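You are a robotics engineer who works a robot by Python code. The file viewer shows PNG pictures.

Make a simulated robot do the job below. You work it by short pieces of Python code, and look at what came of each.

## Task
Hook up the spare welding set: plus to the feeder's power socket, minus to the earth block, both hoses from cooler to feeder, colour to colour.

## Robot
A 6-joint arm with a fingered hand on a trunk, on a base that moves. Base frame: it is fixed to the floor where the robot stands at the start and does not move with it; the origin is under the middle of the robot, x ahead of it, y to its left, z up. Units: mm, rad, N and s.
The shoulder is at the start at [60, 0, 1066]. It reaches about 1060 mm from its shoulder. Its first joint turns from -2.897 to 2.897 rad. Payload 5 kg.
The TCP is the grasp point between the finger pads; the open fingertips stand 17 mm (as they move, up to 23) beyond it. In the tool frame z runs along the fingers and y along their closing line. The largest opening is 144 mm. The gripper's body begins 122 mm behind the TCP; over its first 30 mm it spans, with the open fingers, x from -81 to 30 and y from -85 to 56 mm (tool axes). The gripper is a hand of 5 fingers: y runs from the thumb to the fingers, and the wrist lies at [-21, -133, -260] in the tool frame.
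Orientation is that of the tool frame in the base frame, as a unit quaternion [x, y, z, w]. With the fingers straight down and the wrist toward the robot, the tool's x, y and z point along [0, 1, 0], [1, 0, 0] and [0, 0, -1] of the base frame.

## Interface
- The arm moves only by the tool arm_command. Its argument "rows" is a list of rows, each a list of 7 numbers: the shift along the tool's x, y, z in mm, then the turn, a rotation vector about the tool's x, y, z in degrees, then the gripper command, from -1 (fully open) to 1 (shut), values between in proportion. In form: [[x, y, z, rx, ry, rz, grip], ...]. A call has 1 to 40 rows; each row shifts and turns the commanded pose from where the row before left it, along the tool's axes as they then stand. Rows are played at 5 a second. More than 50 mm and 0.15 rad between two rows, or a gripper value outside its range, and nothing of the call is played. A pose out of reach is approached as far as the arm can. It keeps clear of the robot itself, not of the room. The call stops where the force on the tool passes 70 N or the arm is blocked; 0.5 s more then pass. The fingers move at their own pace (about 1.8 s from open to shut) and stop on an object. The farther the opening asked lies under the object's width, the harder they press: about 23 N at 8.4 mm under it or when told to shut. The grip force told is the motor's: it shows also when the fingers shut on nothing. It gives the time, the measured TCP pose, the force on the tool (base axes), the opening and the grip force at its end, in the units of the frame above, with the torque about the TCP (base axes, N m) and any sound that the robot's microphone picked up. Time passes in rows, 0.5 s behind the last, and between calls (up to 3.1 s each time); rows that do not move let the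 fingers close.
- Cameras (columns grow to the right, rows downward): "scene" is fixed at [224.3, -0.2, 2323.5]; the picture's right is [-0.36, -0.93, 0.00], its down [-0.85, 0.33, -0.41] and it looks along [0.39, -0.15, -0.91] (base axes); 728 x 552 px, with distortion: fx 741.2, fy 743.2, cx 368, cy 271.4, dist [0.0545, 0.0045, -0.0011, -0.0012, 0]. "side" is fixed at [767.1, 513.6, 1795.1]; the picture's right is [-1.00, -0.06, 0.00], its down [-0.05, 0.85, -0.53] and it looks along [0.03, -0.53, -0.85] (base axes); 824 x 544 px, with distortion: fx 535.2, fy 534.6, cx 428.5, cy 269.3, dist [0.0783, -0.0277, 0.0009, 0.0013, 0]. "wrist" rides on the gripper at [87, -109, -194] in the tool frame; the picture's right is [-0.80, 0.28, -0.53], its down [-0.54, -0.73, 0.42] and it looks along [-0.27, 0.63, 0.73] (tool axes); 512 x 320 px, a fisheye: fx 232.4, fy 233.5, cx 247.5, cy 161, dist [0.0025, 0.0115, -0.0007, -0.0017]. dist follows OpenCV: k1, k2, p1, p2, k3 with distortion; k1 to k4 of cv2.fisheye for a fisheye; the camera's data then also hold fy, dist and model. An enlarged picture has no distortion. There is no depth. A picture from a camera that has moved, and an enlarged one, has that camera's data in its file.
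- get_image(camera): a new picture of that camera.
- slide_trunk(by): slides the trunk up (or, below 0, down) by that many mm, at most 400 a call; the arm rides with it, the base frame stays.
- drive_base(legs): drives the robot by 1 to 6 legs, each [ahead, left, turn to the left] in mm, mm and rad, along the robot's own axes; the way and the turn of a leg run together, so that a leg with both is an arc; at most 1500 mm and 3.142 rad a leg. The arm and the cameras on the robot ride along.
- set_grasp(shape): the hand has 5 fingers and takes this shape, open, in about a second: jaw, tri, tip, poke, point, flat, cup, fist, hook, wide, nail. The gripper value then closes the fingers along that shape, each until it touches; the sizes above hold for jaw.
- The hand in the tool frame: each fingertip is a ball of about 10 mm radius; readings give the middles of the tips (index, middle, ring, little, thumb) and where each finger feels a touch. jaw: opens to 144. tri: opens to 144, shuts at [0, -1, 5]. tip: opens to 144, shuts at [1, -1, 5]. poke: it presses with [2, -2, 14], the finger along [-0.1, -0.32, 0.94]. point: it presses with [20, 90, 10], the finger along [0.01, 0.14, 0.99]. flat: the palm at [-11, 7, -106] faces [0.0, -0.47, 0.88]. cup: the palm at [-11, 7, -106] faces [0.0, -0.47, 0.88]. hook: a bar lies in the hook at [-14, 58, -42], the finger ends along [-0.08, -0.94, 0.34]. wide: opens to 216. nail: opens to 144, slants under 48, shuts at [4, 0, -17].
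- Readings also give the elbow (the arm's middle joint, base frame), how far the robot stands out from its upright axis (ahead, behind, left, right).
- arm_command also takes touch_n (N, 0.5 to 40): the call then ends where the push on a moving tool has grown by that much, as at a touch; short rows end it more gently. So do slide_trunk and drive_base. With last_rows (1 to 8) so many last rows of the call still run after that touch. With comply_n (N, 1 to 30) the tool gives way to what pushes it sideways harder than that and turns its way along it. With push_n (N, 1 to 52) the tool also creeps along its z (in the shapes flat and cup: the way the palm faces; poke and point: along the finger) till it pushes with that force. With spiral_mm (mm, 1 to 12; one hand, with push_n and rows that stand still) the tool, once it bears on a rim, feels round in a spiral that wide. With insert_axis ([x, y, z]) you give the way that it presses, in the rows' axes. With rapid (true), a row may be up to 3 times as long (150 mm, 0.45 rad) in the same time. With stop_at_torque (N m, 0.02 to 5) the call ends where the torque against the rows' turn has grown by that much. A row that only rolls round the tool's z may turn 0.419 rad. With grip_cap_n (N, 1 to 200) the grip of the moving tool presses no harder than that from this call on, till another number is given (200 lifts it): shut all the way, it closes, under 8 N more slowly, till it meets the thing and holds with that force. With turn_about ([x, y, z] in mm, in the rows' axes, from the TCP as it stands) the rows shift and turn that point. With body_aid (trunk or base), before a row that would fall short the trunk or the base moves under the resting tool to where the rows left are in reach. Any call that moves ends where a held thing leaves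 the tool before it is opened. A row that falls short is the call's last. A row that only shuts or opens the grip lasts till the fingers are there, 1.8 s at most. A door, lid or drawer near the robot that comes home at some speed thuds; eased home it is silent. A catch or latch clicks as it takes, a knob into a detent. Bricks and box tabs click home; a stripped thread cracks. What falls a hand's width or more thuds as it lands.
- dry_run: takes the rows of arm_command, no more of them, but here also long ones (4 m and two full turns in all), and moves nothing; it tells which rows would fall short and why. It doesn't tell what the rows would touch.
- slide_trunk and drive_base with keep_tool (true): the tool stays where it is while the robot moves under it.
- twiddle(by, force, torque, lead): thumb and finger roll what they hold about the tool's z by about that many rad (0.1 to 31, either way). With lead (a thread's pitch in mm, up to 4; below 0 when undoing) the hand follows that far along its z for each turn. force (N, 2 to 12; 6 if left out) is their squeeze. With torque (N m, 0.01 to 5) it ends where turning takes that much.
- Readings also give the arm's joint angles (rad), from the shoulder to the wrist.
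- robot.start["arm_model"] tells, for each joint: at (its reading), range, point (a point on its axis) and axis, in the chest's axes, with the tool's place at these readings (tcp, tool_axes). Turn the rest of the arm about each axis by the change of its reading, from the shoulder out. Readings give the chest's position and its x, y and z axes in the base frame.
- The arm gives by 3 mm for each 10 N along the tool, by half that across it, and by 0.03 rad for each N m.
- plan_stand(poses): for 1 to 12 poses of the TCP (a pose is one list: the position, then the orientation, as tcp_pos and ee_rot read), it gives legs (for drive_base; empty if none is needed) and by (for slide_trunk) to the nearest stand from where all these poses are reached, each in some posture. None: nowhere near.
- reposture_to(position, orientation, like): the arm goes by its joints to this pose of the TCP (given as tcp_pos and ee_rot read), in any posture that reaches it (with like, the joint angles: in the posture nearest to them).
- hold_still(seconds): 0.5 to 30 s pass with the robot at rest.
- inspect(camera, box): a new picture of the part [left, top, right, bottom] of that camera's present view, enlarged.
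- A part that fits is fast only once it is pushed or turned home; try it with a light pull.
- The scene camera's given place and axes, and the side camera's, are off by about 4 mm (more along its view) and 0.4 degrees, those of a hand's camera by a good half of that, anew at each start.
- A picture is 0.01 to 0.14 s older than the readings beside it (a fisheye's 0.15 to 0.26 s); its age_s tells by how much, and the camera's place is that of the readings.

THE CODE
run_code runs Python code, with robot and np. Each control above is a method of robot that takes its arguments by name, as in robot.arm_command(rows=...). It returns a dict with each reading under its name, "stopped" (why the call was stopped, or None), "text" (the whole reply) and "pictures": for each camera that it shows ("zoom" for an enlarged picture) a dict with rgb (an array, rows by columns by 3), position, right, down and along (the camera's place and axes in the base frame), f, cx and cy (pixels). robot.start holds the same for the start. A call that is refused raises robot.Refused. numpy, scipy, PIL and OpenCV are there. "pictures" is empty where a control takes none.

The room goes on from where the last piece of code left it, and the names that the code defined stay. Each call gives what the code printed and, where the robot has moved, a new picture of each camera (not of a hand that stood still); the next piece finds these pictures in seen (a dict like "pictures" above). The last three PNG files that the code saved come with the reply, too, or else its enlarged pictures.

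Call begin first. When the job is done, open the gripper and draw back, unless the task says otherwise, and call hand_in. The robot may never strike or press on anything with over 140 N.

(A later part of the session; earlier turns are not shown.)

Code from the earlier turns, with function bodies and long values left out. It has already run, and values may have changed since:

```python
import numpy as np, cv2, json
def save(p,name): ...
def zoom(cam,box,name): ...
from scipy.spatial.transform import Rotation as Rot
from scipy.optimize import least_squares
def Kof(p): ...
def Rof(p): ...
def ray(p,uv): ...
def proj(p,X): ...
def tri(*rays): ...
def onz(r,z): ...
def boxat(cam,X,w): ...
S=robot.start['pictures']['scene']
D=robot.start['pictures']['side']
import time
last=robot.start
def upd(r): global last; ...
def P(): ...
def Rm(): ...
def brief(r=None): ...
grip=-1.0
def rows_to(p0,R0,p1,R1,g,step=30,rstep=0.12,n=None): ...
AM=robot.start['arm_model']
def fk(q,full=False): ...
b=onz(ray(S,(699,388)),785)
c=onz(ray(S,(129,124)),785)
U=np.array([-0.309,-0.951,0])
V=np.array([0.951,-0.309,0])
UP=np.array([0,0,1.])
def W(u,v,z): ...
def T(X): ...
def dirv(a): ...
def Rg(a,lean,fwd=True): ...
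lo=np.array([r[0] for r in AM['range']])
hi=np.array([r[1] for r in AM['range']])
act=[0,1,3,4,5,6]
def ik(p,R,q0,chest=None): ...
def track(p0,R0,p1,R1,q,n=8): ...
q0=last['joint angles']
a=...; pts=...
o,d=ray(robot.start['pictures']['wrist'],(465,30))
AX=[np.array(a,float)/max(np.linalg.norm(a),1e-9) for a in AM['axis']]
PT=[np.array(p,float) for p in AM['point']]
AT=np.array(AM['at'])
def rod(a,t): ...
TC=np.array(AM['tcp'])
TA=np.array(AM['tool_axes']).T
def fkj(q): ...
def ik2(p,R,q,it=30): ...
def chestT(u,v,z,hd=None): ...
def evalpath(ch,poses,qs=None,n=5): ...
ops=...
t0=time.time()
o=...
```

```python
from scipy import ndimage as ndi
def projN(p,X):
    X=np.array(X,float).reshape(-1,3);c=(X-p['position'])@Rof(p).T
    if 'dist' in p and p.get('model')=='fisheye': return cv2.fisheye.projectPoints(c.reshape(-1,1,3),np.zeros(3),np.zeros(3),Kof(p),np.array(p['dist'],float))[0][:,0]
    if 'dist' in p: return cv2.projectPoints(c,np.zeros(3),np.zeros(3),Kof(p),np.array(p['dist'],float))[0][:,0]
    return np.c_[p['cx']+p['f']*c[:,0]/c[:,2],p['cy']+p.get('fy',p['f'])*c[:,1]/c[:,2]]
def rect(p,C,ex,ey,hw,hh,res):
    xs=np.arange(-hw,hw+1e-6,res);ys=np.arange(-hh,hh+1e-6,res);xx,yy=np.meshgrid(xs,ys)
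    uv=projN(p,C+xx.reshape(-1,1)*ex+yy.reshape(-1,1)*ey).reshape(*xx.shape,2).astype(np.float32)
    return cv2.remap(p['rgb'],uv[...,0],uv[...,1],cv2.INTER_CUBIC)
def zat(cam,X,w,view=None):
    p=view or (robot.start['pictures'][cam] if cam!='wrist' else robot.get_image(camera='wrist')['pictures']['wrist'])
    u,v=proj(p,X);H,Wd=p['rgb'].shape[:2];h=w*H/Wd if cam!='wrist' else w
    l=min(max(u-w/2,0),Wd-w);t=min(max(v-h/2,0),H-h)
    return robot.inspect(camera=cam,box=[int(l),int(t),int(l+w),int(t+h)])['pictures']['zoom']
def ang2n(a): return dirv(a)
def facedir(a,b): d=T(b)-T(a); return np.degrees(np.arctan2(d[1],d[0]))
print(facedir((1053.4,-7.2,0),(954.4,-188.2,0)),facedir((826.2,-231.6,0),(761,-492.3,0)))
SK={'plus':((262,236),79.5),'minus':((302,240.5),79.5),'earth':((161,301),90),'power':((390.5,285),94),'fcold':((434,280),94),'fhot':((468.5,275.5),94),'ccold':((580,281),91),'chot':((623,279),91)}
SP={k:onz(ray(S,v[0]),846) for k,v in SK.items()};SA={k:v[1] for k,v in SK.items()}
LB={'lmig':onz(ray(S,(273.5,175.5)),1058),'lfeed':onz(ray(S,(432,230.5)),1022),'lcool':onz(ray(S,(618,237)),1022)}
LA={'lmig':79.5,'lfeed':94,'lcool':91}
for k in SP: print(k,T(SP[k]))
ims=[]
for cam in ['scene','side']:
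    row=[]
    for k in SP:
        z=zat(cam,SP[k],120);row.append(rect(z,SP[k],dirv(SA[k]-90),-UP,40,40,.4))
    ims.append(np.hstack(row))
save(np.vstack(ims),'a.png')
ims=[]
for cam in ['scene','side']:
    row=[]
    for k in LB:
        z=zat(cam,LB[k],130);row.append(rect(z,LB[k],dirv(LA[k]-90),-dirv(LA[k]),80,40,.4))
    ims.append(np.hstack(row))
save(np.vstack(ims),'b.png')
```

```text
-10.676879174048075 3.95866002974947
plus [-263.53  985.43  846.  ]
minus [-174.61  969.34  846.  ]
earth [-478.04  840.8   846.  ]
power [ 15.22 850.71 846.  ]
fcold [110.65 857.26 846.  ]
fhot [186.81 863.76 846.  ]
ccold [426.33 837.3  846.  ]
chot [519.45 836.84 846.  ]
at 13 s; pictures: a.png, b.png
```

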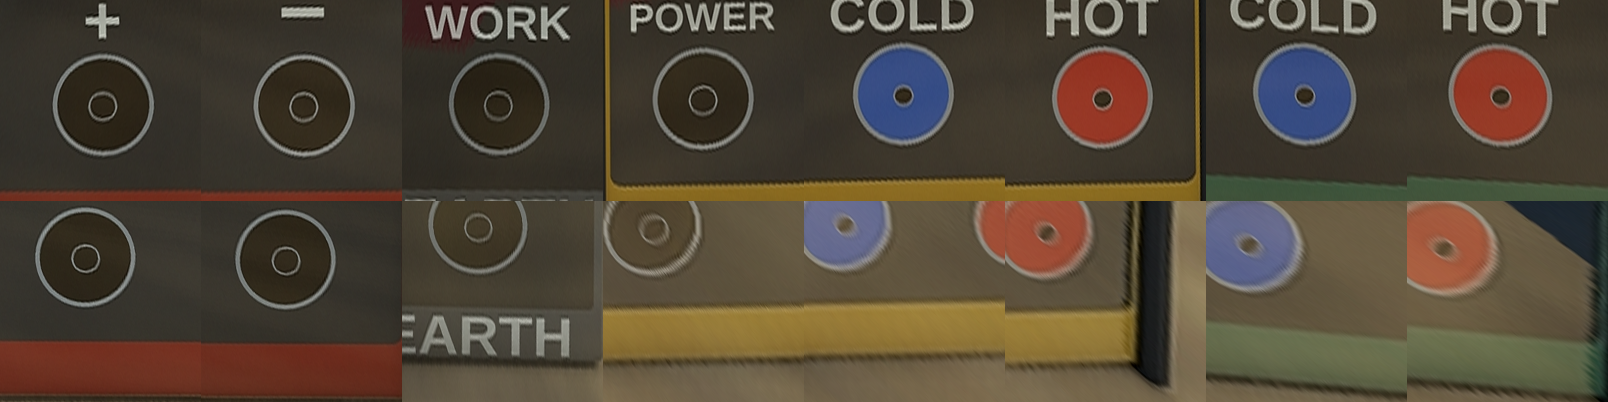

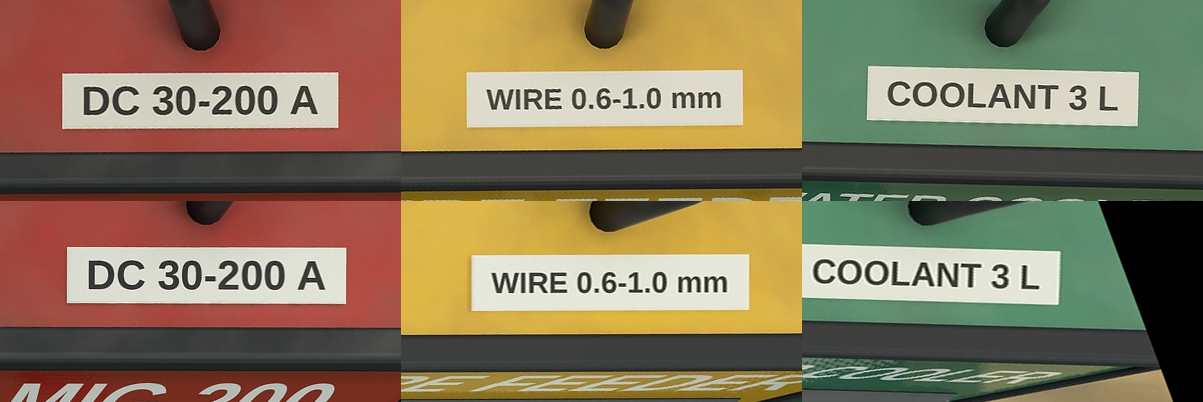

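```python
def ringfind(p,C,a,hw=70,res=.3,dbg=None):
    ex=dirv(a-90);ey=-UP
    im=rect(p,C,ex,ey,hw,hw,res);g=im.astype(np.float32).min(2)
    rid=ndi.gaussian_filter(g,.5/res)-ndi.gaussian_filter(g,2/res)
    rid=np.clip(rid,0,np.percentile(rid,98))
    n=int(23/res);yy,xx=np.mgrid[-n:n+1,-n:n+1]*res;rr=np.hypot(xx,yy);k=np.exp(-(rr-19.5)**2/2/.9**2).astype(np.float32)
    cc=cv2.filter2D(rid,-1,k/k.sum(),borderType=cv2.BORDER_CONSTANT);cy,cx=np.unravel_index(cc.argmax(),cc.shape)
    gs=ndi.gaussian_filter(g,.4/res);c=np.array([cx,cy],float)
    for it in range(2):
        th=np.linspace(0,2*np.pi,90,endpoint=False);rs=np.arange(16,23,.1)/res
        pr=ndi.map_coordinates(gs,[c[1]+np.outer(np.sin(th),rs),c[0]+np.outer(np.cos(th),rs)],order=1)
        rb=rs[pr.argmax(1)]
        A=np.c_[np.ones(90),np.cos(th),np.sin(th),np.cos(2*th),np.sin(2*th)]
        s=least_squares(lambda x:(A@x-rb)*res,[19.5/res,0,0,0,0],loss='cauchy',f_scale=.3);c=c+s.x[1:3]
    X=C+ex*(c[0]*res-hw)+ey*(c[1]*res-hw)
    q=float(np.mean(np.abs(s.fun)<.5))
    if dbg is not None:
        im=im.copy();cv2.circle(im,(int(round(c[0])),int(round(c[1]))),2,(0,255,0),-1);dbg.append(cv2.resize(im,(200,200),interpolation=cv2.INTER_AREA))
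    return X,q,s.x[0]*res
def labelfind(p,C,a,res=.3):
    ex=dirv(a-90);ey=-dirv(a);hw,hh=90,45
    im=rect(p,C,ex,ey,hw,hh,res);g=ndi.gaussian_filter(im.astype(np.float32).min(2),1)
    hi_=np.percentile(g,95);lo_=np.percentile(g,50);m=ndi.binary_fill_holes(g>(hi_+lo_)/2);l,n=ndi.label(m)
    k=np.argmax(ndi.sum(m,l,range(1,n+1)))+1;yy,xx=np.nonzero(l==k)
    (cx,cy),(w,h),an=cv2.minAreaRect(np.c_[xx,yy].astype(np.float32))
    cov=np.cov(xx,yy);ang=np.degrees(.5*np.arctan2(2*cov[0,1],cov[0,0]-cov[1,1]))
    return C+ex*(xx.mean()*res-hw)+ey*(yy.mean()*res-hh),max(w,h)*res,min(w,h)*res,a-ang
OBS=[]
def addobs(cam,name,p,X,tag):
    d=Rof(p)@(X-p['position']);OBS.append(dict(cam=cam,name=name,d=d/np.linalg.norm(d),pos=np.array(p['position'],float),R=Rof(p),tag=tag,tcp=P(),Rt=Rm()))
dbg=[]
for cam in ['scene','side']:
    for k in SP:
        z=zat(cam,SP[k],120);X,q,r_=ringfind(z,SP[k]+(0 if cam=='scene' else 20*UP-15*U),SA[k],hw=50,dbg=dbg);print(cam,k,T(X),round(q,2),round(r_,2));addobs(cam,k,z,X,0)
    for k in LB:
        z=zat(cam,LB[k],130);X,w,h,an=labelfind(z,LB[k],LA[k]);print(cam,k,T(X),w,h,an);addobs(cam,k,z,X,0)
save(np.vstack([np.hstack(dbg[:8]),np.hstack(dbg[8:])]),'a.png')
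```

```text
scene plus [-262.4   985.23  844.16] 1.0 19.35
scene minus [-173.52  969.13  843.93] 1.0 19.36
scene earth [-479.39  840.8   844.54] 1.0 19.25
scene power [ 15.07 850.7  846.66] 1.0 19.28
scene fcold [110.22 857.23 848.56] 1.0 19.25
scene fhot [185.58 863.67 847.2 ] 1.0 19.32
scene ccold [425.6  837.29 848.55] 1.0 19.48
scene chot [516.6  836.79 848.11] 1.0 19.58
scene lmig [-213.25 1008.28 1058.  ] 110.48793640136718 22.17758560180664 79.74899545200194
scene lfeed [  96.39  887.98 1022.  ] 110.44208679199218 22.091297149658203 94.49297172797952
scene lcool [ 457.41  853.83 1022.  ] 108.38929138183593 21.698783111572265 89.66131961140007
side plus [-272.03  984.23  868.86] 1.0 18.94
side minus [-183.9   968.28  867.93] 1.0 18.94
side earth [-487.88  840.8   876.5 ] 1.0 18.67
side power [ -2.06 850.55 871.69] 1.0 18.58
side fcold [ 89.66 856.84 873.47] 1.0 18.17
side fhot [166.27 863.37 870.39] 1.0 18.46
side ccold [403.25 837.16 868.54] 1.0 19.58
side chot [494.   836.65 867.19] 1.0 19.94
side lmig [-208.79 1018.12 1058.  ] 111.6 22.5 79.3794648760297
side lfeed [  98.05  894.94 1022.  ] 110.78619689941407 22.250626373291016 94.23180690044316
side lcool [ 426.66  862.39 1022.  ] 106.81506958007812 21.564076995849607 89.39571822424635
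at 13 s; pictures: a.png
```

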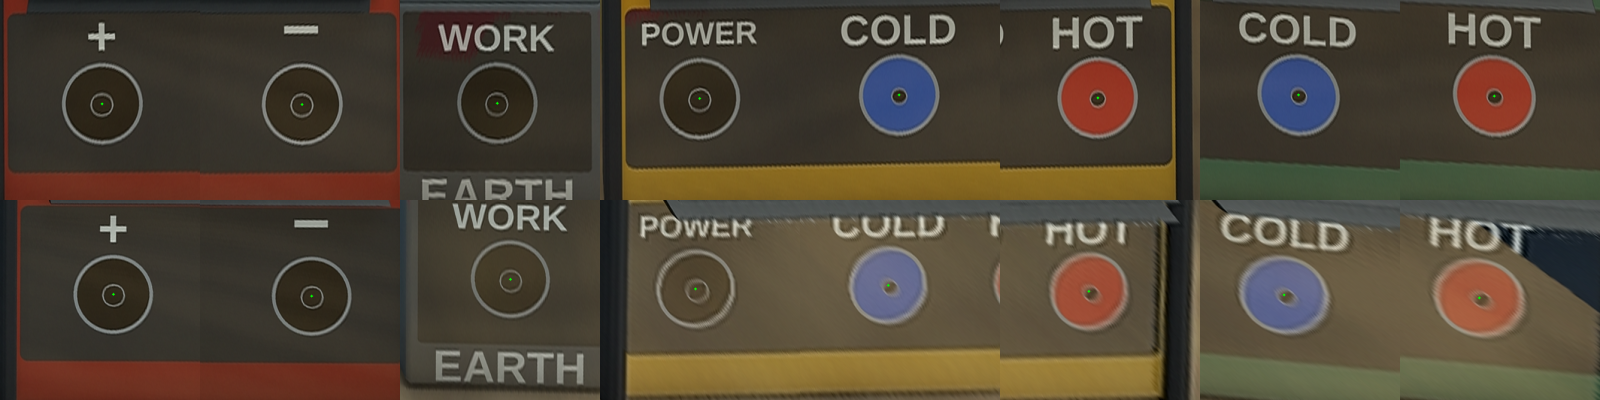

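```python
ZT=790.
BOX={'mig':((-218,977),79.6,210,330,1065),'feed':((100,857),94.4,275,320,1027),'cool':((468,837),89.6,220,300,1025),'earth':((-479,841),90,110,100,910)}
def boxes():
    out=[]
    for k,((u,v),a,w,d,top) in BOX.items():
        n=dirv(a);e=dirv(a-90);c=W(u,v,0)
        out.append((k,c+n*d/2+UP*(top+ZT)/2,np.array([e,n,UP]),np.array([w/2,d/2,(top-ZT)/2])))
        if k!='earth':
            out.append((k+'h',c+n*d/2+UP*(top+25),np.array([e,n,UP]),np.array([12,d/2-40,28])))
            out.append((k+'g',c+UP*(top+ZT+95)/2,np.array([e,n,UP]),np.array([w/2,8,(top-ZT-95)/2])))
    out.append(('table',W(25,976,ZT-50),np.array([U,V,UP]),np.array([630,372,50])))
    return out
HAND=[('idxK',(20,42,-88),14),('idxP',(10,52,-45),12),('litK',(-68,30,-100),14),('midP',(-12,52,-48),12),('rinP',(-38,48,-52),12),('litP',(-60,40,-62),12),('rinD',(-36,18,-52),11),('litD',(-55,12,-64),11),
 ('palm1',(10,0,-130),23),('palm2',(-58,0,-130),23),('palm3',(5,-50,-165),28),('palm4',(-52,-50,-165),28),('thB',(8,-45,-105),24),('thM',(0,-52,-42),13),('wr',(-21,-91,-204),45),('wr2',(-21,-133,-260),55),('cam',(90,-114,-204),36),('rod',(45,-100,-200),12)]
def clear(p,R,q=None,ch=None,top=3):
    sp=[(n,p+R@np.array(x,float),r) for n,x,r in HAND]
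    if q is not None:
        c,Rc=ch;pt=fkj(q)[3]@Rc.T+c
        for t in (.4,.7,1): sp.append(('upper',pt[1]+(pt[2]-pt[1])*t,65))
        for t in (.33,.66,1): sp.append(('fore',pt[2]+(pt[4]-pt[2])*t,58))
    res=[]
    X=np.array([s[1] for s in sp]);rr=np.array([s[2] for s in sp])
    for k,c,A,h in boxes():
        d=np.abs((X-c)@A.T)-h;dd=np.linalg.norm(np.maximum(d,0),axis=1)+np.minimum(d.max(1),0)-rr;i=dd.argmin();res.append((round(float(dd[i])),sp[i][0],k))
    return sorted(res)[:top]
def chest(): return np.array(last['chest position'],float),np.array(last['chest axes'],float).T
def check(poses,ch=None,q=None,start=None,verbose=True):
    ch=ch or chest();c,Rc=ch;q=np.array(q if q is not None else last['joint angles'],float);prev=start or (P(),Rm());ok=True
    for p,R in poses:
        rv=Rot.from_matrix(prev[1].T@R).as_rotvec();n=max(1,int(max(np.linalg.norm(p-prev[0])/30,np.linalg.norm(rv)/.15)));sm=9;mg=9;em=0;cl=(999,)
        for i in range(1,n+1):
            pp=prev[0]+(p-prev[0])*i/n;RR=prev[1]@Rot.from_rotvec(rv*i/n).as_matrix()
            q,e,s=ik2(Rc.T@(pp-c),Rc.T@RR,q);sm=min(sm,s);em=max(em,e);mg=min(mg,(q-lo)[act].min(),(hi-q)[act].min());cl=min(cl,clear(pp,RR,q,ch)[0])
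        if verbose: print('  to',T(p).round(),'smin %.2f marg %.2f err %.1f'%(sm,mg,em),cl,q)
        ok&=(em<2 and mg>0.03 and cl[0]>0 and sm>0.04);prev=(p,R)
    return ok
def goto(p,R=None,g=None,step=30,rstep=.1,force=False,chk=True,**kw):
    global grip
    R=Rm() if R is None else R;p=np.array(p,float)
    if g is not None: grip=g
    if chk and not check([(p,R)],verbose=False) and not force:
        check([(p,R)]);raise RuntimeError('path check failed')
    rows=rows_to(P(),Rm(),p,R,grip,step,rstep)
    for i in range(0,len(rows),40):
        r=upd(robot.arm_command(rows=rows[i:i+40],**kw))
        if r['stopped']: print('STOPPED',r['stopped']);break
    e=P()-p;ea=np.degrees(Rot.from_matrix(Rm()@R.T).as_rotvec())
    print('at',T(P()),'err',T(e),'aerr',T(ea),'F',T(last['force']),'w',last['gripper_width'],'gf',last['grip_force'])
    return r
def wristobs(tag,names=None):
    upd(robot.hold_still(seconds=0.5))
    v=robot.get_image(camera='wrist')['pictures']['wrist'];dbg=[]
    for k in (names or list(SP)+list(LB)):
        C=SP[k] if k in SP else LB[k];dv=C-v['position'];dist=np.linalg.norm(dv)
        if dv@v['along']/dist<.45 or dist>850: continue
        uv=proj(v,C)
        if not(25<uv[0]<487 and 25<uv[1]<295): continue
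        z=zat('wrist',C,int(max(54,232*(110 if k in SP else 170)/dist)),v)
        if k in SP:
            if dv@dirv(SA[k])/dist<.2: continue
            X,q,r_=ringfind(z,C,SA[k],hw=45,dbg=dbg);good=q>.85 and abs(r_-19.3)<.7;print(k,T(X),round(q,2),round(r_,2),good)
        else:
            if -dv[2]/dist<.25: continue
            X,w,h,an=labelfind(z,C,LA[k]);good=abs(w-110)<6 and abs(h-22)<2.5;print(k,T(X),round(w,1),round(h,1),round(an,1),good)
        if good: addobs('wrist',k,z,X,tag)
    return dbg
grip=0.7
d=wristobs(1); save(np.hstack(d),'a.png'); brief()
```

```text
plus [-273.83  987.35  857.75] 1.0 19.32 True
minus [-184.88  971.24  857.33] 1.0 19.32 True
earth [-488.72  840.8   861.05] 1.0 19.08 True
power [ -0.21 849.63 859.95] 0.58 21.12 False
fcold [ 94.87 856.16 823.08] 0.54 22.57 False
fhot [187.65 863.81 846.84] 0.37 19.31 False
lmig [-227.22 1035.2  1058.  ] 115.5 23.4 79.3 True
lfeed [  49.97  872.11 1022.  ] 90.0 69.3 177.6 False
lcool [ 471.23  820.89 1022.  ] 182.0 28.2 95.5 False
t 13.5 p [ 530.6  -97.3 1158.7] F [ 0.4 -1.   0. ] M [0.0, 0.03, 0.01] w 20.5 gf 0.1 stop None
at 14 s; pictures: scene, wrist, side, a.png
```

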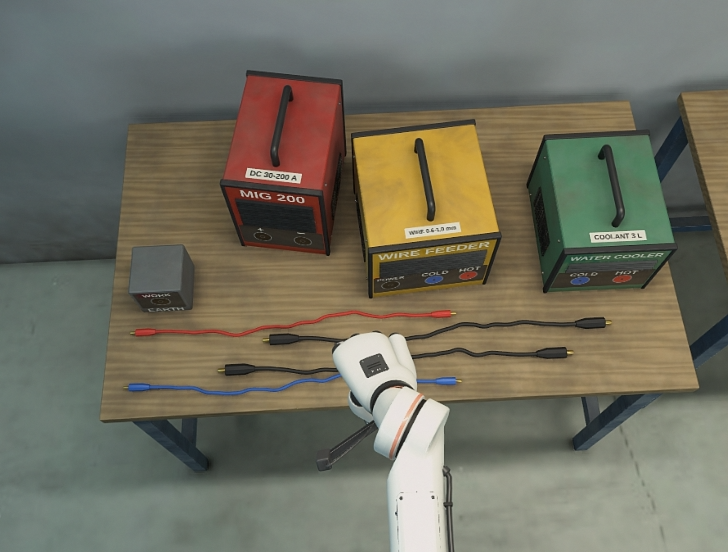

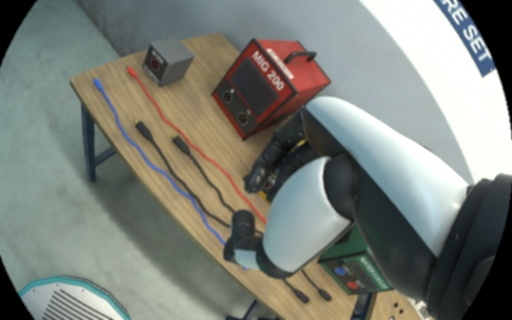

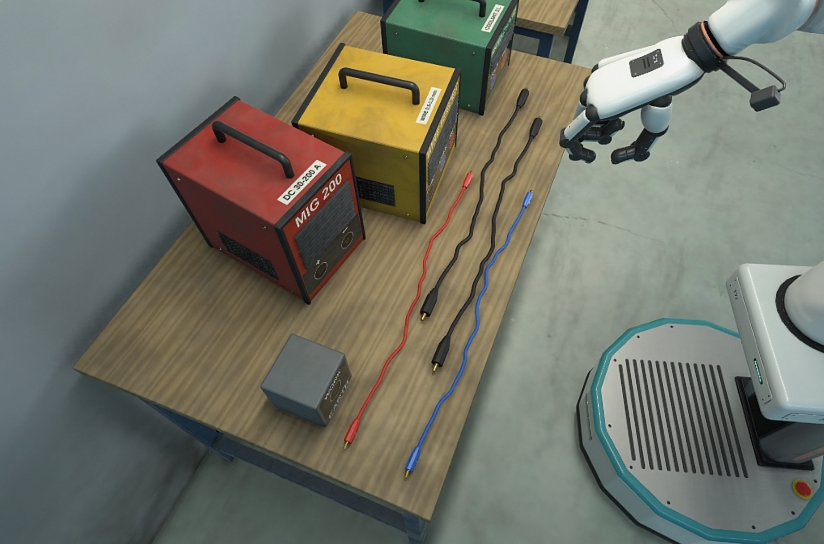

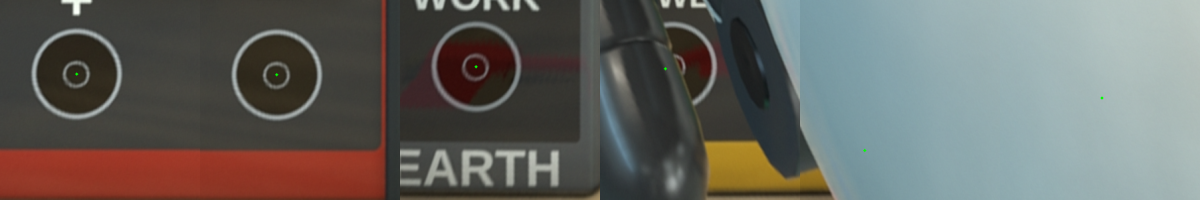

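```python
upd(robot.set_grasp(shape='tip'))
grip=0.3
goto(W(-71,540,1060),g=0.3)
r=upd(robot.slide_trunk(by=-280,keep_tool=True)); print(r['text'])
poses=[(W(-200,680,1000),Rg(150,30)),(W(-300,700,960),Rg(110,30)),(W(-100,700,960),Rg(90,35)),(W(100,680,960),Rg(90,35)),(W(300,650,960),Rg(80,35))]
check(poses)
```

```text
at [ -69.9   539.05 1061.4 ] err [ 1.09 -0.89  1.4 ] aerr [0. 0. 0.] F [-0.98  0.42  0.2 ] w 55.5 gf 0.0
t: 20.7
tcp_pos: [534.8, -99.6, 1061.4]
ee_rot: [0.707, 0.707, 0.0, 0.001]
force: [-0.3, -0.3, -0.1]
moment: [0.02, 0.02, -0.02]
gripper_width: 47.5
grip_force: 0.1
shape: tip
fingertips: [[0.6, 35.3, 6.1], [-12.2, -4.1, -66.9], [-34.7, -9.9, -78.2], [-52.0, -12.4, -88.8], [-0.4, -35.9, 4.6]]
joint angles: [0.342, -0.136, 0.0, 1.351, -0.251, 1.566, -0.794]
elbow: [49.6, 2.8, 1142.3]
trunk travel left (down, up): [-195.0, 395.0]
robot x, y, heading: [1.5, 0.1, 0.004]
stands out: [604.0, 319.0, 319.0, 319.0]
chest position: [-0.6, -0.7, 784.8]
chest axes: [[1.0, 0.0, -0.0005], [0.0, 1.0, -0.0001], [0.0005, 0.0001, 1.0]]
  to [-200.  680. 1000.] smin 0.32 marg 1.10 err 0.0 (158, 'midP', 'feedg') [ 0.04  0.02  0.    1.46 -0.47  1.02  0.76]
  to [-300.  700.  960.] smin 0.24 marg 1.02 err 0.3 (175, 'midP', 'feedg') [-0.35  0.41  0.    1.06 -1.31  1.74  1.54]
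  to [-100.  700.  960.] smin 0.25 marg 1.10 err 0.0 (144, 'idxP', 'feedg') [-0.11  0.21  0.    1.36 -1.35  1.68  1.78]
  to [100. 680. 960.] smin 0.31 marg 0.97 err 0.0 (149, 'idxP', 'feedg') [ 0.28  0.02  0.    1.59 -1.13  1.28  1.67]
  to [300. 650. 960.] smin 0.32 marg 0.97 err 0.0 (175, 'litP', 'table') [ 0.65  0.08  0.    1.52 -0.99  1.13  1.54]
at 21 s; pictures: scene, wrist, side
```

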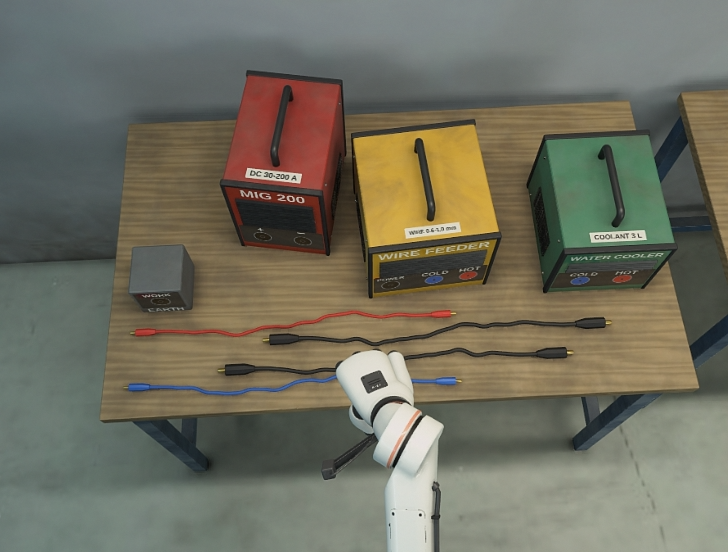

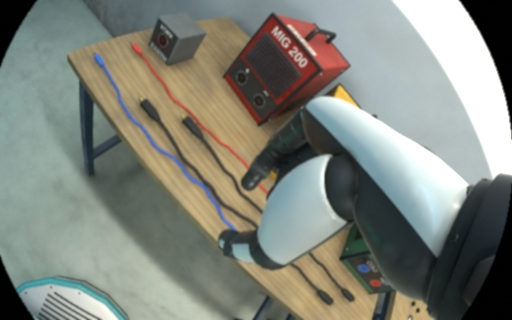

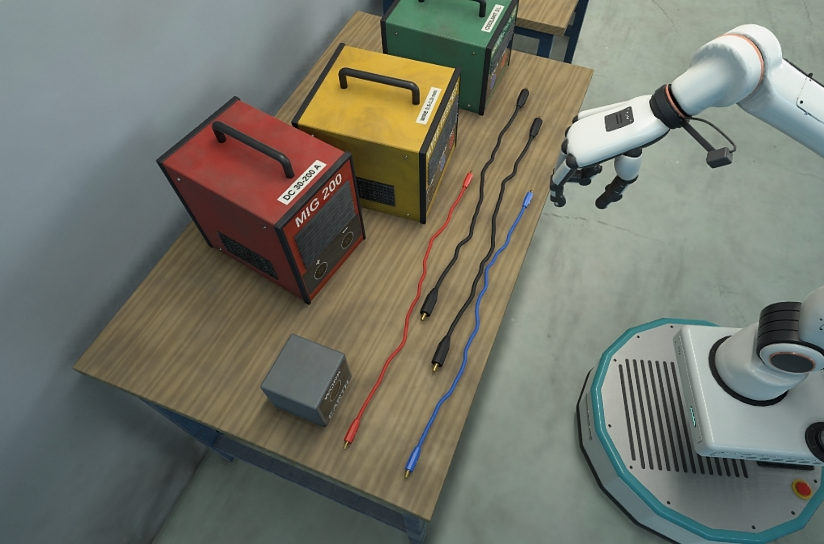

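```python
wristobs(2)
pics=[]
for i,(p,R) in enumerate(poses):
    r=goto(p,R); wristobs(3+i); pics.append(robot.get_image(camera='wrist')['pictures']['wrist']['rgb'])
    print(np.array(last['joint angles']),last['chest position'])
save(np.vstack([np.hstack(pics[:2]),np.hstack(pics[2:4])]),'a.png')
```

```text
plus [-273.78  987.33  856.08] 1.0 19.34 True
minus [-184.69  971.21  855.74] 1.0 19.35 True
earth [-488.91  840.8   858.99] 1.0 19.14 True
power [  1.56 849.75 852.3 ] 0.26 18.47 False
fcold [131.47 858.72 873.95] 0.38 19.78 False
fhot [180.49 863.31 863.07] 0.51 16.53 False
ccold [410.56 837.03 857.7 ] 1.0 19.39 True
lmig [-228.38 1043.01 1058.  ] 117.1 23.7 79.3 False
lfeed [  68.3   909.12 1022.  ] 156.0 58.5 99.6 False
lcool [ 498.87  847.08 1022.  ] 128.1 48.5 142.0 False
at [-199.19  678.72 1000.5 ] err [ 0.79 -1.19  0.5 ] aerr [ 0.13 -0.1  -0.18] F [-0.63  0.64  0.3 ] w 47.5 gf 0.1
plus [-268.13  986.29  862.82] 1.0 19.12 True
minus [-179.84  970.31  862.21] 1.0 19.13 True
earth [-480.74  840.8   866.86] 1.0 18.75 True
power [ 39.51 852.41 817.85] 0.28 17.84 False
fcold [ 88.09 855.69 841.8 ] 0.49 20.8 False
fhot [169.3  862.53 835.73] 0.51 18.56 False
ccold [409.13 837.   863.41] 1.0 19.42 True
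lmig [-216.94 1048.42 1058.  ] 121.8 12.6 79.2 False
lfeed [ 107.05  907.86 1022.  ] 115.5 23.7 94.0 True
[ 0.04  0.01  0.    1.48 -0.47  1.02  0.76] [-0.3, -0.6, 784.9]
at [-299.78  699.03  959.2 ] err [ 0.18 -0.89 -0.8 ] aerr [-0.26  0.14 -0.16] F [ 0.22 -0.03  0.2 ] w 47.4 gf 0.0
plus [-268.46  986.35  861.31] 1.0 19.16 True
minus [-179.87  970.31  861.07] 1.0 19.14 True
earth [-483.17  840.8   864.28] 1.0 18.83 True
power [  0.62 849.69 865.98] 1.0 18.55 False
fcold [ 91.15 855.9  867.49] 1.0 18.24 False
fhot [165.65 862.28 866.64] 1.0 18.35 False
lmig [-192.73 1048.04 1058.  ] 127.5 5.1 79.2 False
[-0.34  0.4   0.    1.07 -1.3   1.74  1.54] [1.4, 0.4, 786.8]
at [-101.12  701.44  960.5 ] err [-1.13  1.53  0.5 ] aerr [0.53 0.34 0.35] F [ 0.15 -0.48 -0.1 ] w 47.4 gf 0.1
plus [-266.63  986.01  863.09] 1.0 19.14 True
minus [-178.15  969.99  862.55] 1.0 19.18 True
power [  6.57 850.1  866.06] 1.0 18.81 True
fcold [ 99.24 856.47 867.2 ] 1.0 18.59 False
fhot [174.75 862.91 865.79] 1.0 18.78 True
ccold [413.02 837.07 864.8 ] 0.99 19.63 True
chot [503.25 836.55 864.55] 0.92 19.94 True
lfeed [ 116.49  909.38 1022.  ] 120.1 24.3 94.4 False
[-0.11  0.21  0.    1.37 -1.35  1.66  1.79] [1.2, 0.0, 786.8]
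at [102.75 680.42 961.1 ] err [2.76 0.5  1.1 ] aerr [-0.37 -0.02  0.27] F [ 0.31 -0.32 -0.6 ] w 47.4 gf 0.0
power [  8.38 850.23 863.55] 1.0 18.91 True
fcold [101.98 856.66 864.77] 1.0 18.81 True
fhot [176.46 863.03 864.06] 1.0 18.83 True
ccold [413.08 837.07 864.2 ] 1.0 19.33 True
chot [502.66 836.54 864.15] 1.0 19.53 True
lfeed [  97.93  908.24 1022.  ] 119.0 24.4 94.6 False
lcool [ 523.74  862.5  1022.  ] 59.1 49.5 142.5 False
[ 0.29  0.02  0.    1.59 -1.13  1.28  1.66] [0.4, -0.9, 786.8]
at [298.4  648.42 959.6 ] err [-1.56 -1.51 -0.4 ] aerr [ 0.15 -0.04  0.07] F [0.03 0.22 0.5 ] w 47.4 gf 0.0
fhot [179.31 863.23 862.81] 1.0 18.94 True
ccold [416.19 837.12 862.95] 1.0 19.21 True
chot [505.7  836.6  863.04] 1.0 19.32 True
lcool [ 429.09  840.15 1022.  ] 97.4 20.0 89.7 False
[ 0.65  0.07  0.    1.54 -0.99  1.12  1.55] [0.2, -1.2, 786.8]
at 35 s; pictures: scene, wrist, side, a.png
```

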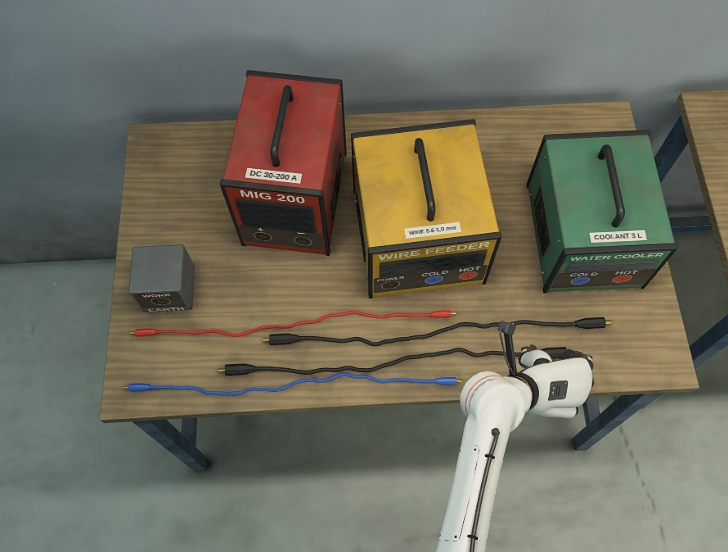

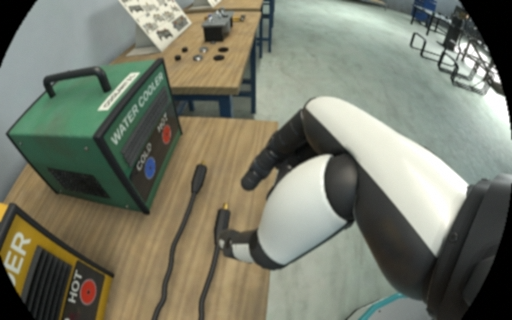

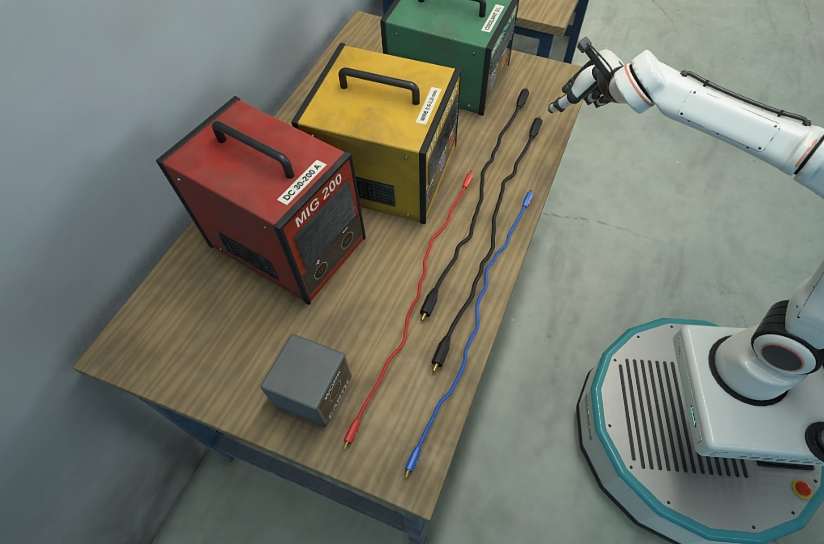

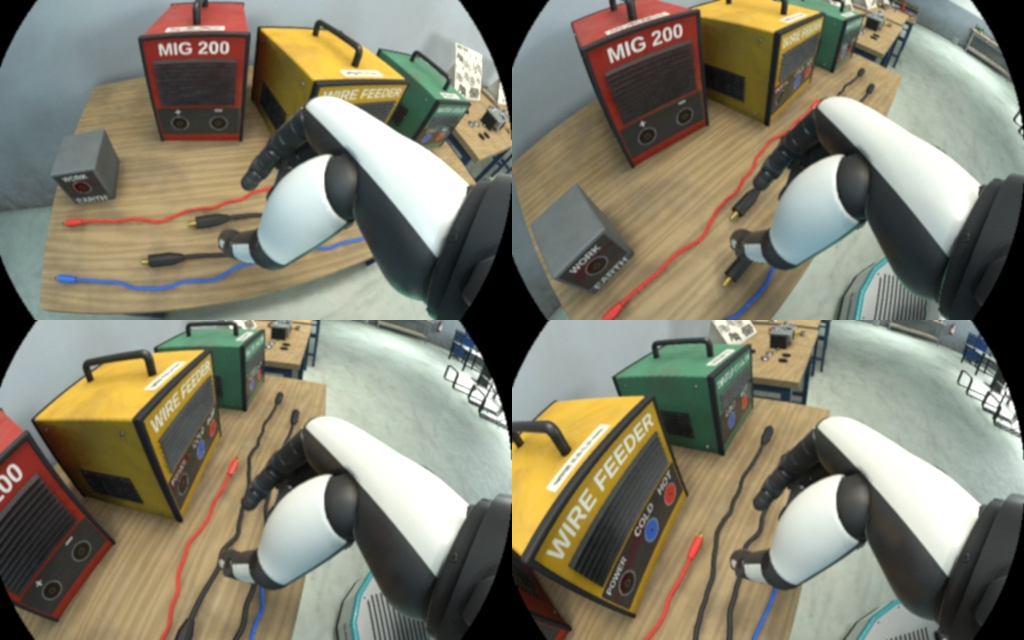

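```python
def corr(pos,R,x):
    "x: 3 shift (camera axes), 3 rot (camera axes)"
    return pos+R.T@x[:3], cv2.Rodrigues(np.array(x[3:6],float))[0]@R
CAL={c:np.zeros(6) for c in ('scene','side','wrist')}
def bundle(obs,init,verbose=True):
    names=sorted({o['name'] for o in obs});tags=sorted({o['tag'] for o in obs if o['cam']=='wrist'});cams=['scene','side','wrist']
    x0=np.r_[np.zeros(18),np.zeros(6*len(tags)),np.concatenate([init[n] for n in names])]
    sc=np.array([1,1,1,.001,.001,.001])
    def f(x,full=False):
        c={k:x[6*i:6*i+6]*sc for i,k in enumerate(cams)};tg={t:x[18+6*i:24+6*i]*sc for i,t in enumerate(tags)};b=18+6*len(tags);pt={n:x[b+3*i:b+3*i+3] for i,n in enumerate(names)}
        res=[];mm=[]
        for o in obs:
            pos,R=corr(o['pos'],o['R'],c[o['cam']]+(tg[o['tag']] if o['cam']=='wrist' else 0))
            d=R@(pt[o['name']]-pos);e=np.cross(d,o['d']);mm.append(np.linalg.norm(e));res.append(e/(.25+np.linalg.norm(d)*1e-4))
        if full: return c,tg,pt,mm
        pri=np.r_[x[:6]/[4,4,8,7,7,7],x[6:12]/[4,4,8,7,7,7],x[12:18]/[2.5,2.5,4,4,4,4],x[18:b]/np.tile([.4,.4,.4,1.5,1.5,1.5],len(tags))]
        return np.r_[np.concatenate(res),pri]
    s=least_squares(f,x0,loss='soft_l1',f_scale=2);c,tg,pt,mm=f(s.x,True)
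    cov=np.linalg.inv(s.jac.T@s.jac);sd=np.sqrt(np.diag(cov));b=18+6*len(tags)
    if verbose:
        for k in c: print(k,c[k]/sc)
        for t in tg: print(t,tg[t]/sc)
        for i,n in enumerate(names): print(n,T(pt[n]),sd[b+3*i:b+3*i+3])
        print('rms',np.sqrt(np.mean(np.square(mm))),[(o['cam'],o['name'],o['tag'],round(m,1)) for o,m in zip(obs,mm) if m>.7])
    return c,tg,pt
c,tg,pt=bundle(OBS,{**SP,**LB})
```

```text
scene [ 0.44  0.07 -1.56 -2.88  4.58 -3.27]
side [-0.07  1.64 -1.45  0.71 -2.73  2.87]
wrist [-0.46  2.91  2.06  2.03 -3.34  0.96]
1 [ 0.02  0.02  0.05  0.45 -0.12 -0.41]
2 [ 0.14 -0.09 -0.09 -0.9  -1.53 -1.  ]
3 [-0.15  0.21 -0.21  0.82  1.04  1.12]
4 [-0.05 -0.19  0.03 -0.76 -0.02 -0.86]
5 [-0.03  0.27  0.34  0.8  -0.    2.31]
6 [-0.02 -0.17  0.14 -0.14 -0.03 -0.61]
7 [ 0.07  0.01 -0.22  0.    0.12  0.04]
ccold [416.24 837.41 856.82] [1.   1.48 2.43]
chot [506.34 836.62 856.82] [1.08 1.77 2.52]
earth [-484.45  842.5   856.43] [1.32 1.03 2.6 ]
fcold [102.73 858.52 856.69] [0.95 1.06 2.48]
fhot [177.85 864.25 856.58] [0.92 1.05 2.35]
lcool [461.55 869.08 997.54] [1.18 1.69 2.48]
lfeed [  90.2   889.74 1027.44] [1.02 1.08 2.3 ]
lmig [-218.19 1008.64 1067.65] [1.33 1.   2.35]
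minus [-179.56  968.99  856.68] [1.21 0.9  2.5 ]
plus [-268.15  985.48  856.63] [1.31 0.93 2.52]
power [  7.88 851.37 856.87] [0.91 0.93 2.39]
rms 0.08921724366559217 []
at 35 s; pictures: none, as the robot has not moved
```

```python
CAL=c
for k in SP: SP[k]=pt[k]
for k in LB: LB[k]=pt[k]
SA.update(plus=79.45,minus=79.45,power=94.3,fcold=94.3,fhot=94.3,ccold=89.5,chot=89.5)
print(facedir(SP['plus'],SP['minus']),facedir(SP['power'],SP['fhot']),facedir(SP['ccold'],SP['chot']))
def cal(p,cam):
    q=dict(p);pos,R=corr(np.array(p['position'],float),Rof(p),CAL[cam]);q['position']=pos;q['right'],q['down'],q['along']=R;return q
def zc(cam,X,w,view=None): return cal(zat(cam,X,w,view),cam)
def topview(p,C,hw,hh,res,a=90,grid=10):
    im=rect(p,C,dirv(a-90),-dirv(a),hw,hh,res).copy()
    if grid:
        for x in np.arange(-(hw//grid)*grid,hw+1,grid):
            for y in np.arange(-(hh//grid)*grid,hh+1,grid):
                cv2.circle(im,(int(round((x+hw)/res)),int(round((y+hh)/res))),2 if (x==0 and y==0) else 1,(0,255,0) if (x==0 or y==0) else (0,255,255),-1)
    return im
Sc=cal(S,'scene');Dc=cal(D,'side')
for k,(a,b) in pts.items(): X,e=tri(ray(Sc,a),ray(Dc,b));print(k,T(X),np.round(e,1))
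ims=[]
for C in [W(-235,760,814),W(-525,797,810)]:
    ims.append(np.hstack([topview(zc(cam,C,120),C,60,30,.18) for cam in ('scene','side')]))
save(np.vstack(ims),'a.png')
```

```text
-10.549461302774475 4.335090141975931 -0.5038220544875777
Traceback (most recent call last):
  File "code15", line 18, in <module>
    for k,(a,b) in pts.items(): X,e=tri(ray(Sc,a),ray(Dc,b));print(k,T(X),np.round(e,1))
                   ^^^^^^^^^
AttributeError: 'list' object has no attribute 'items'
at 35 s; pictures: none, as the robot has not moved
```

```python
ims=[]
for C in [W(-235,760,814),W(-525,797,810)]:
    ims.append(np.hstack([topview(zc(cam,C,120),C,60,30,.18) for cam in ('scene','side')]))
save(np.vstack(ims),'a.png')
```

```text
at 35 s; pictures: a.png
```

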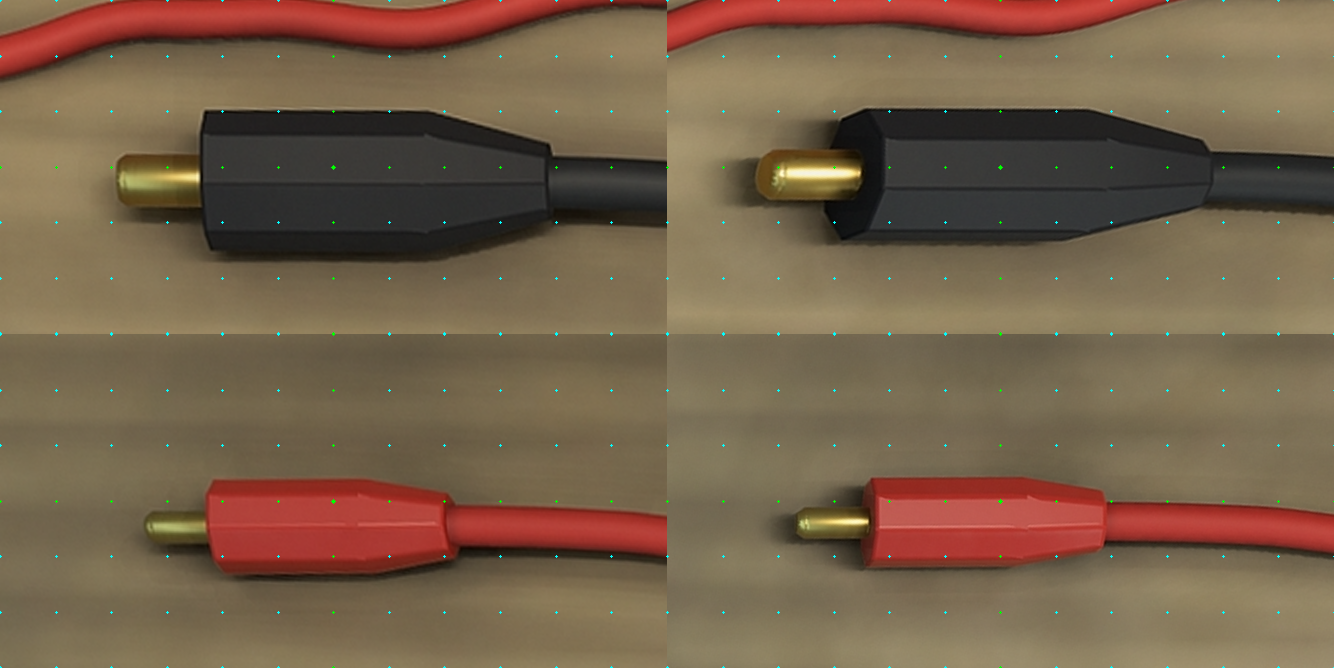

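```python
ZT=801.7
BOX={'mig':((-224,977),79.45,210,330,1072),'feed':((93,857),94.3,275,320,1032),'cool':((461,837),89.5,220,300,1003),'earth':((-484,842),90,110,100,915)}
def plan(u0=-620,u1=660,v0=590,v1=1020,res=.8,z=808,cam='scene',name='a.png',tile=190):
    C=W((u0+u1)/2,(v0+v1)/2,z);hw=(u1-u0)/2;hh=(v1-v0)/2
    base=rect(cal(robot.get_image(camera=cam)['pictures'][cam],cam),C,U,-V,hw,hh,res)
    for uc in np.arange(u0+150,u1+149,300):
        zp=zc(cam,W(uc,(v0+v1)/2-30,z),tile+40);im=rect(zp,C,U,-V,hw,hh,res);m=ndi.binary_erosion(im.max(2)>0,iterations=3,border_value=1);base[m]=im[m]
    for u in range(int(np.ceil(u0/50))*50,int(u1),50):
        for v in range(int(np.ceil(v0/50))*50,int(v1),50):
            cv2.circle(base,(int((u-u0)/res),int((v1-v)/res)),1,(0,255,255),-1)
        if u%100==0: cv2.putText(base,str(u),(int((u-u0)/res)-15,12),0,.45,(255,255,0),1)
    for v in range(int(np.ceil(v0/50))*50,int(v1),50): cv2.putText(base,str(v),(0,int((v1-v)/res)+4),0,.45,(255,255,0),1)
    save(base,name)
plan()
```

```text
at 35 s; pictures: a.png
```

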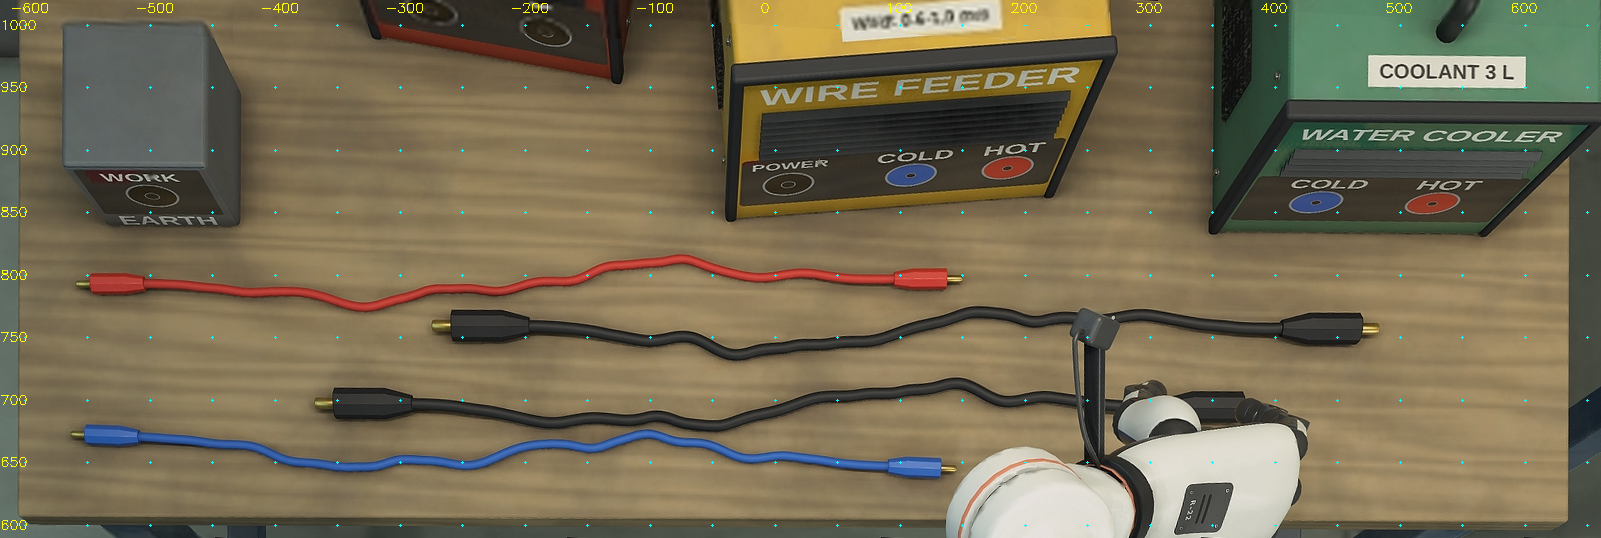

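```python
def stand(u,v,z): return W(u,v,z),chest()[1]
def legs_to(u,v):
    x,y,h=last['robot x, y, heading'];d=W(u,v,0)[:2]-np.array([x,y]);c_,s_=np.cos(h),np.sin(h)
    return [[float(c_*d[0]+s_*d[1]),float(-s_*d[0]+c_*d[1]),0.]]
goto(W(50,560,990),Rg(140,30))
for st in [(-350,170,740),(-400,200,740),(-400,200,700),(-300,200,740)]:
    ch=stand(*st);print(st)
    off=ch[0]-chest()[0]
    check([(W(-230,757,900),Rg(180,30)),(W(-230,757,818),Rg(180,30)),(W(-250,800,900),Rg(130,30)),(SP['plus']-dirv(79.45)*70,Rg(79.45,30)),(SP['plus']-dirv(79.45)*28,Rg(79.45,30))],ch=ch,start=(P()+off,Rm()))
```

```text
at [ 48.39 560.03 990.5 ] err [-1.6  0.1  0.5] aerr [0.38 0.15 0.2 ] F [ 1.07 -0.7  -0.1 ] w 47.4 gf 0.0
(-350, 170, 740)
  to [-230.  757.  900.] smin 0.32 marg 0.76 err 0.3 (79, 'litK', 'feedg') [ 0.94  0.11  0.    1.49  0.33  1.54 -1.02]
  to [-230.  757.  818.] smin 0.38 marg 0.89 err 0.0 (28, 'litP', 'table') [ 0.94  0.12  0.    1.68  0.44  1.37 -1.11]
  to [-250.  800.  900.] smin 0.27 marg 0.75 err 0.3 (44, 'litP', 'table') [ 0.6  -0.17  0.    1.79 -0.21  0.83  0.54]
  to [-281.  917.  857.] smin 0.28 marg 0.80 err 0.2 (63, 'idxP', 'migg') [ 0.19  0.36  0.    1.27 -1.27  1.58  1.72]
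  to [-273.  958.  857.] smin 0.24 marg 1.04 err 0.0 (21, 'idxP', 'migg') [ 0.21  0.5   0.    1.08 -1.27  1.62  1.64]
(-400, 200, 740)
  to [-230.  757.  900.] smin 0.33 marg 0.76 err 0.2 (79, 'litK', 'feedg') [ 1.06  0.14  0.    1.46  0.3   1.65 -1.15]
  to [-230.  757.  818.] smin 0.38 marg 0.92 err 0.0 (28, 'litP', 'table') [ 1.06  0.14  0.    1.65  0.41  1.48 -1.23]
  to [-250.  800.  900.] smin 0.27 marg 0.74 err 0.2 (44, 'litP', 'table') [ 0.75 -0.2   0.    1.82 -0.06  0.85  0.31]
  to [-281.  917.  857.] smin 0.26 marg 0.75 err 0.3 (63, 'idxP', 'migg') [ 0.27  0.25  0.    1.42 -1.22  1.47  1.73]
  to [-273.  958.  857.] smin 0.28 marg 1.21 err 0.0 (21, 'idxP', 'migg') [ 0.29  0.38  0.    1.24 -1.22  1.5   1.67]
(-400, 200, 700)
  to [-230.  757.  900.] smin 0.33 marg 0.79 err 0.2 (79, 'litK', 'feedg') [ 1.06  0.15  0.    1.34  0.25  1.75 -1.12]
  to [-230.  757.  818.] smin 0.37 marg 1.00 err 0.0 (28, 'litP', 'table') [ 1.06  0.13  0.    1.56  0.35  1.56 -1.19]
  to [-250.  800.  900.] smin 0.30 marg 0.84 err 0.2 (44, 'litP', 'table') [ 0.75 -0.19  0.    1.71 -0.11  0.96  0.3 ]
  to [-281.  917.  857.] smin 0.29 marg 0.86 err 0.1 (63, 'idxP', 'migg') [ 0.27  0.26  0.    1.31 -1.23  1.56  1.62]
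  to [-273.  958.  857.] smin 0.26 marg 1.09 err 0.0 (21, 'idxP', 'migg') [ 0.29  0.39  0.    1.13 -1.24  1.59  1.56]
(-300, 200, 740)
  to [-230.  757.  900.] smin 0.31 marg 0.73 err 0.2 (79, 'litK', 'feedg') [ 0.89 -0.04  0.    1.66  0.35  1.47 -0.97]
  to [-230.  757.  818.] smin 0.41 marg 0.72 err 0.0 (28, 'litP', 'table') [ 0.89 -0.03  0.    1.85  0.47  1.3  -1.07]
  to [-250.  800.  900.] smin 0.25 marg 0.63 err 0.2 (44, 'litP', 'table') [ 0.49 -0.29  0.    1.89 -0.34  0.85  0.71]
  to [-281.  917.  857.] smin 0.29 marg 0.71 err 0.2 (63, 'idxP', 'migg') [ 0.09  0.29  0.    1.36 -1.31  1.65  1.78]
  to [-273.  958.  857.] smin 0.27 marg 1.16 err 0.0 (21, 'idxP', 'migg') [ 0.12  0.42  0.    1.19 -1.31  1.67  1.71]
at 38 s; pictures: scene, wrist, side
```

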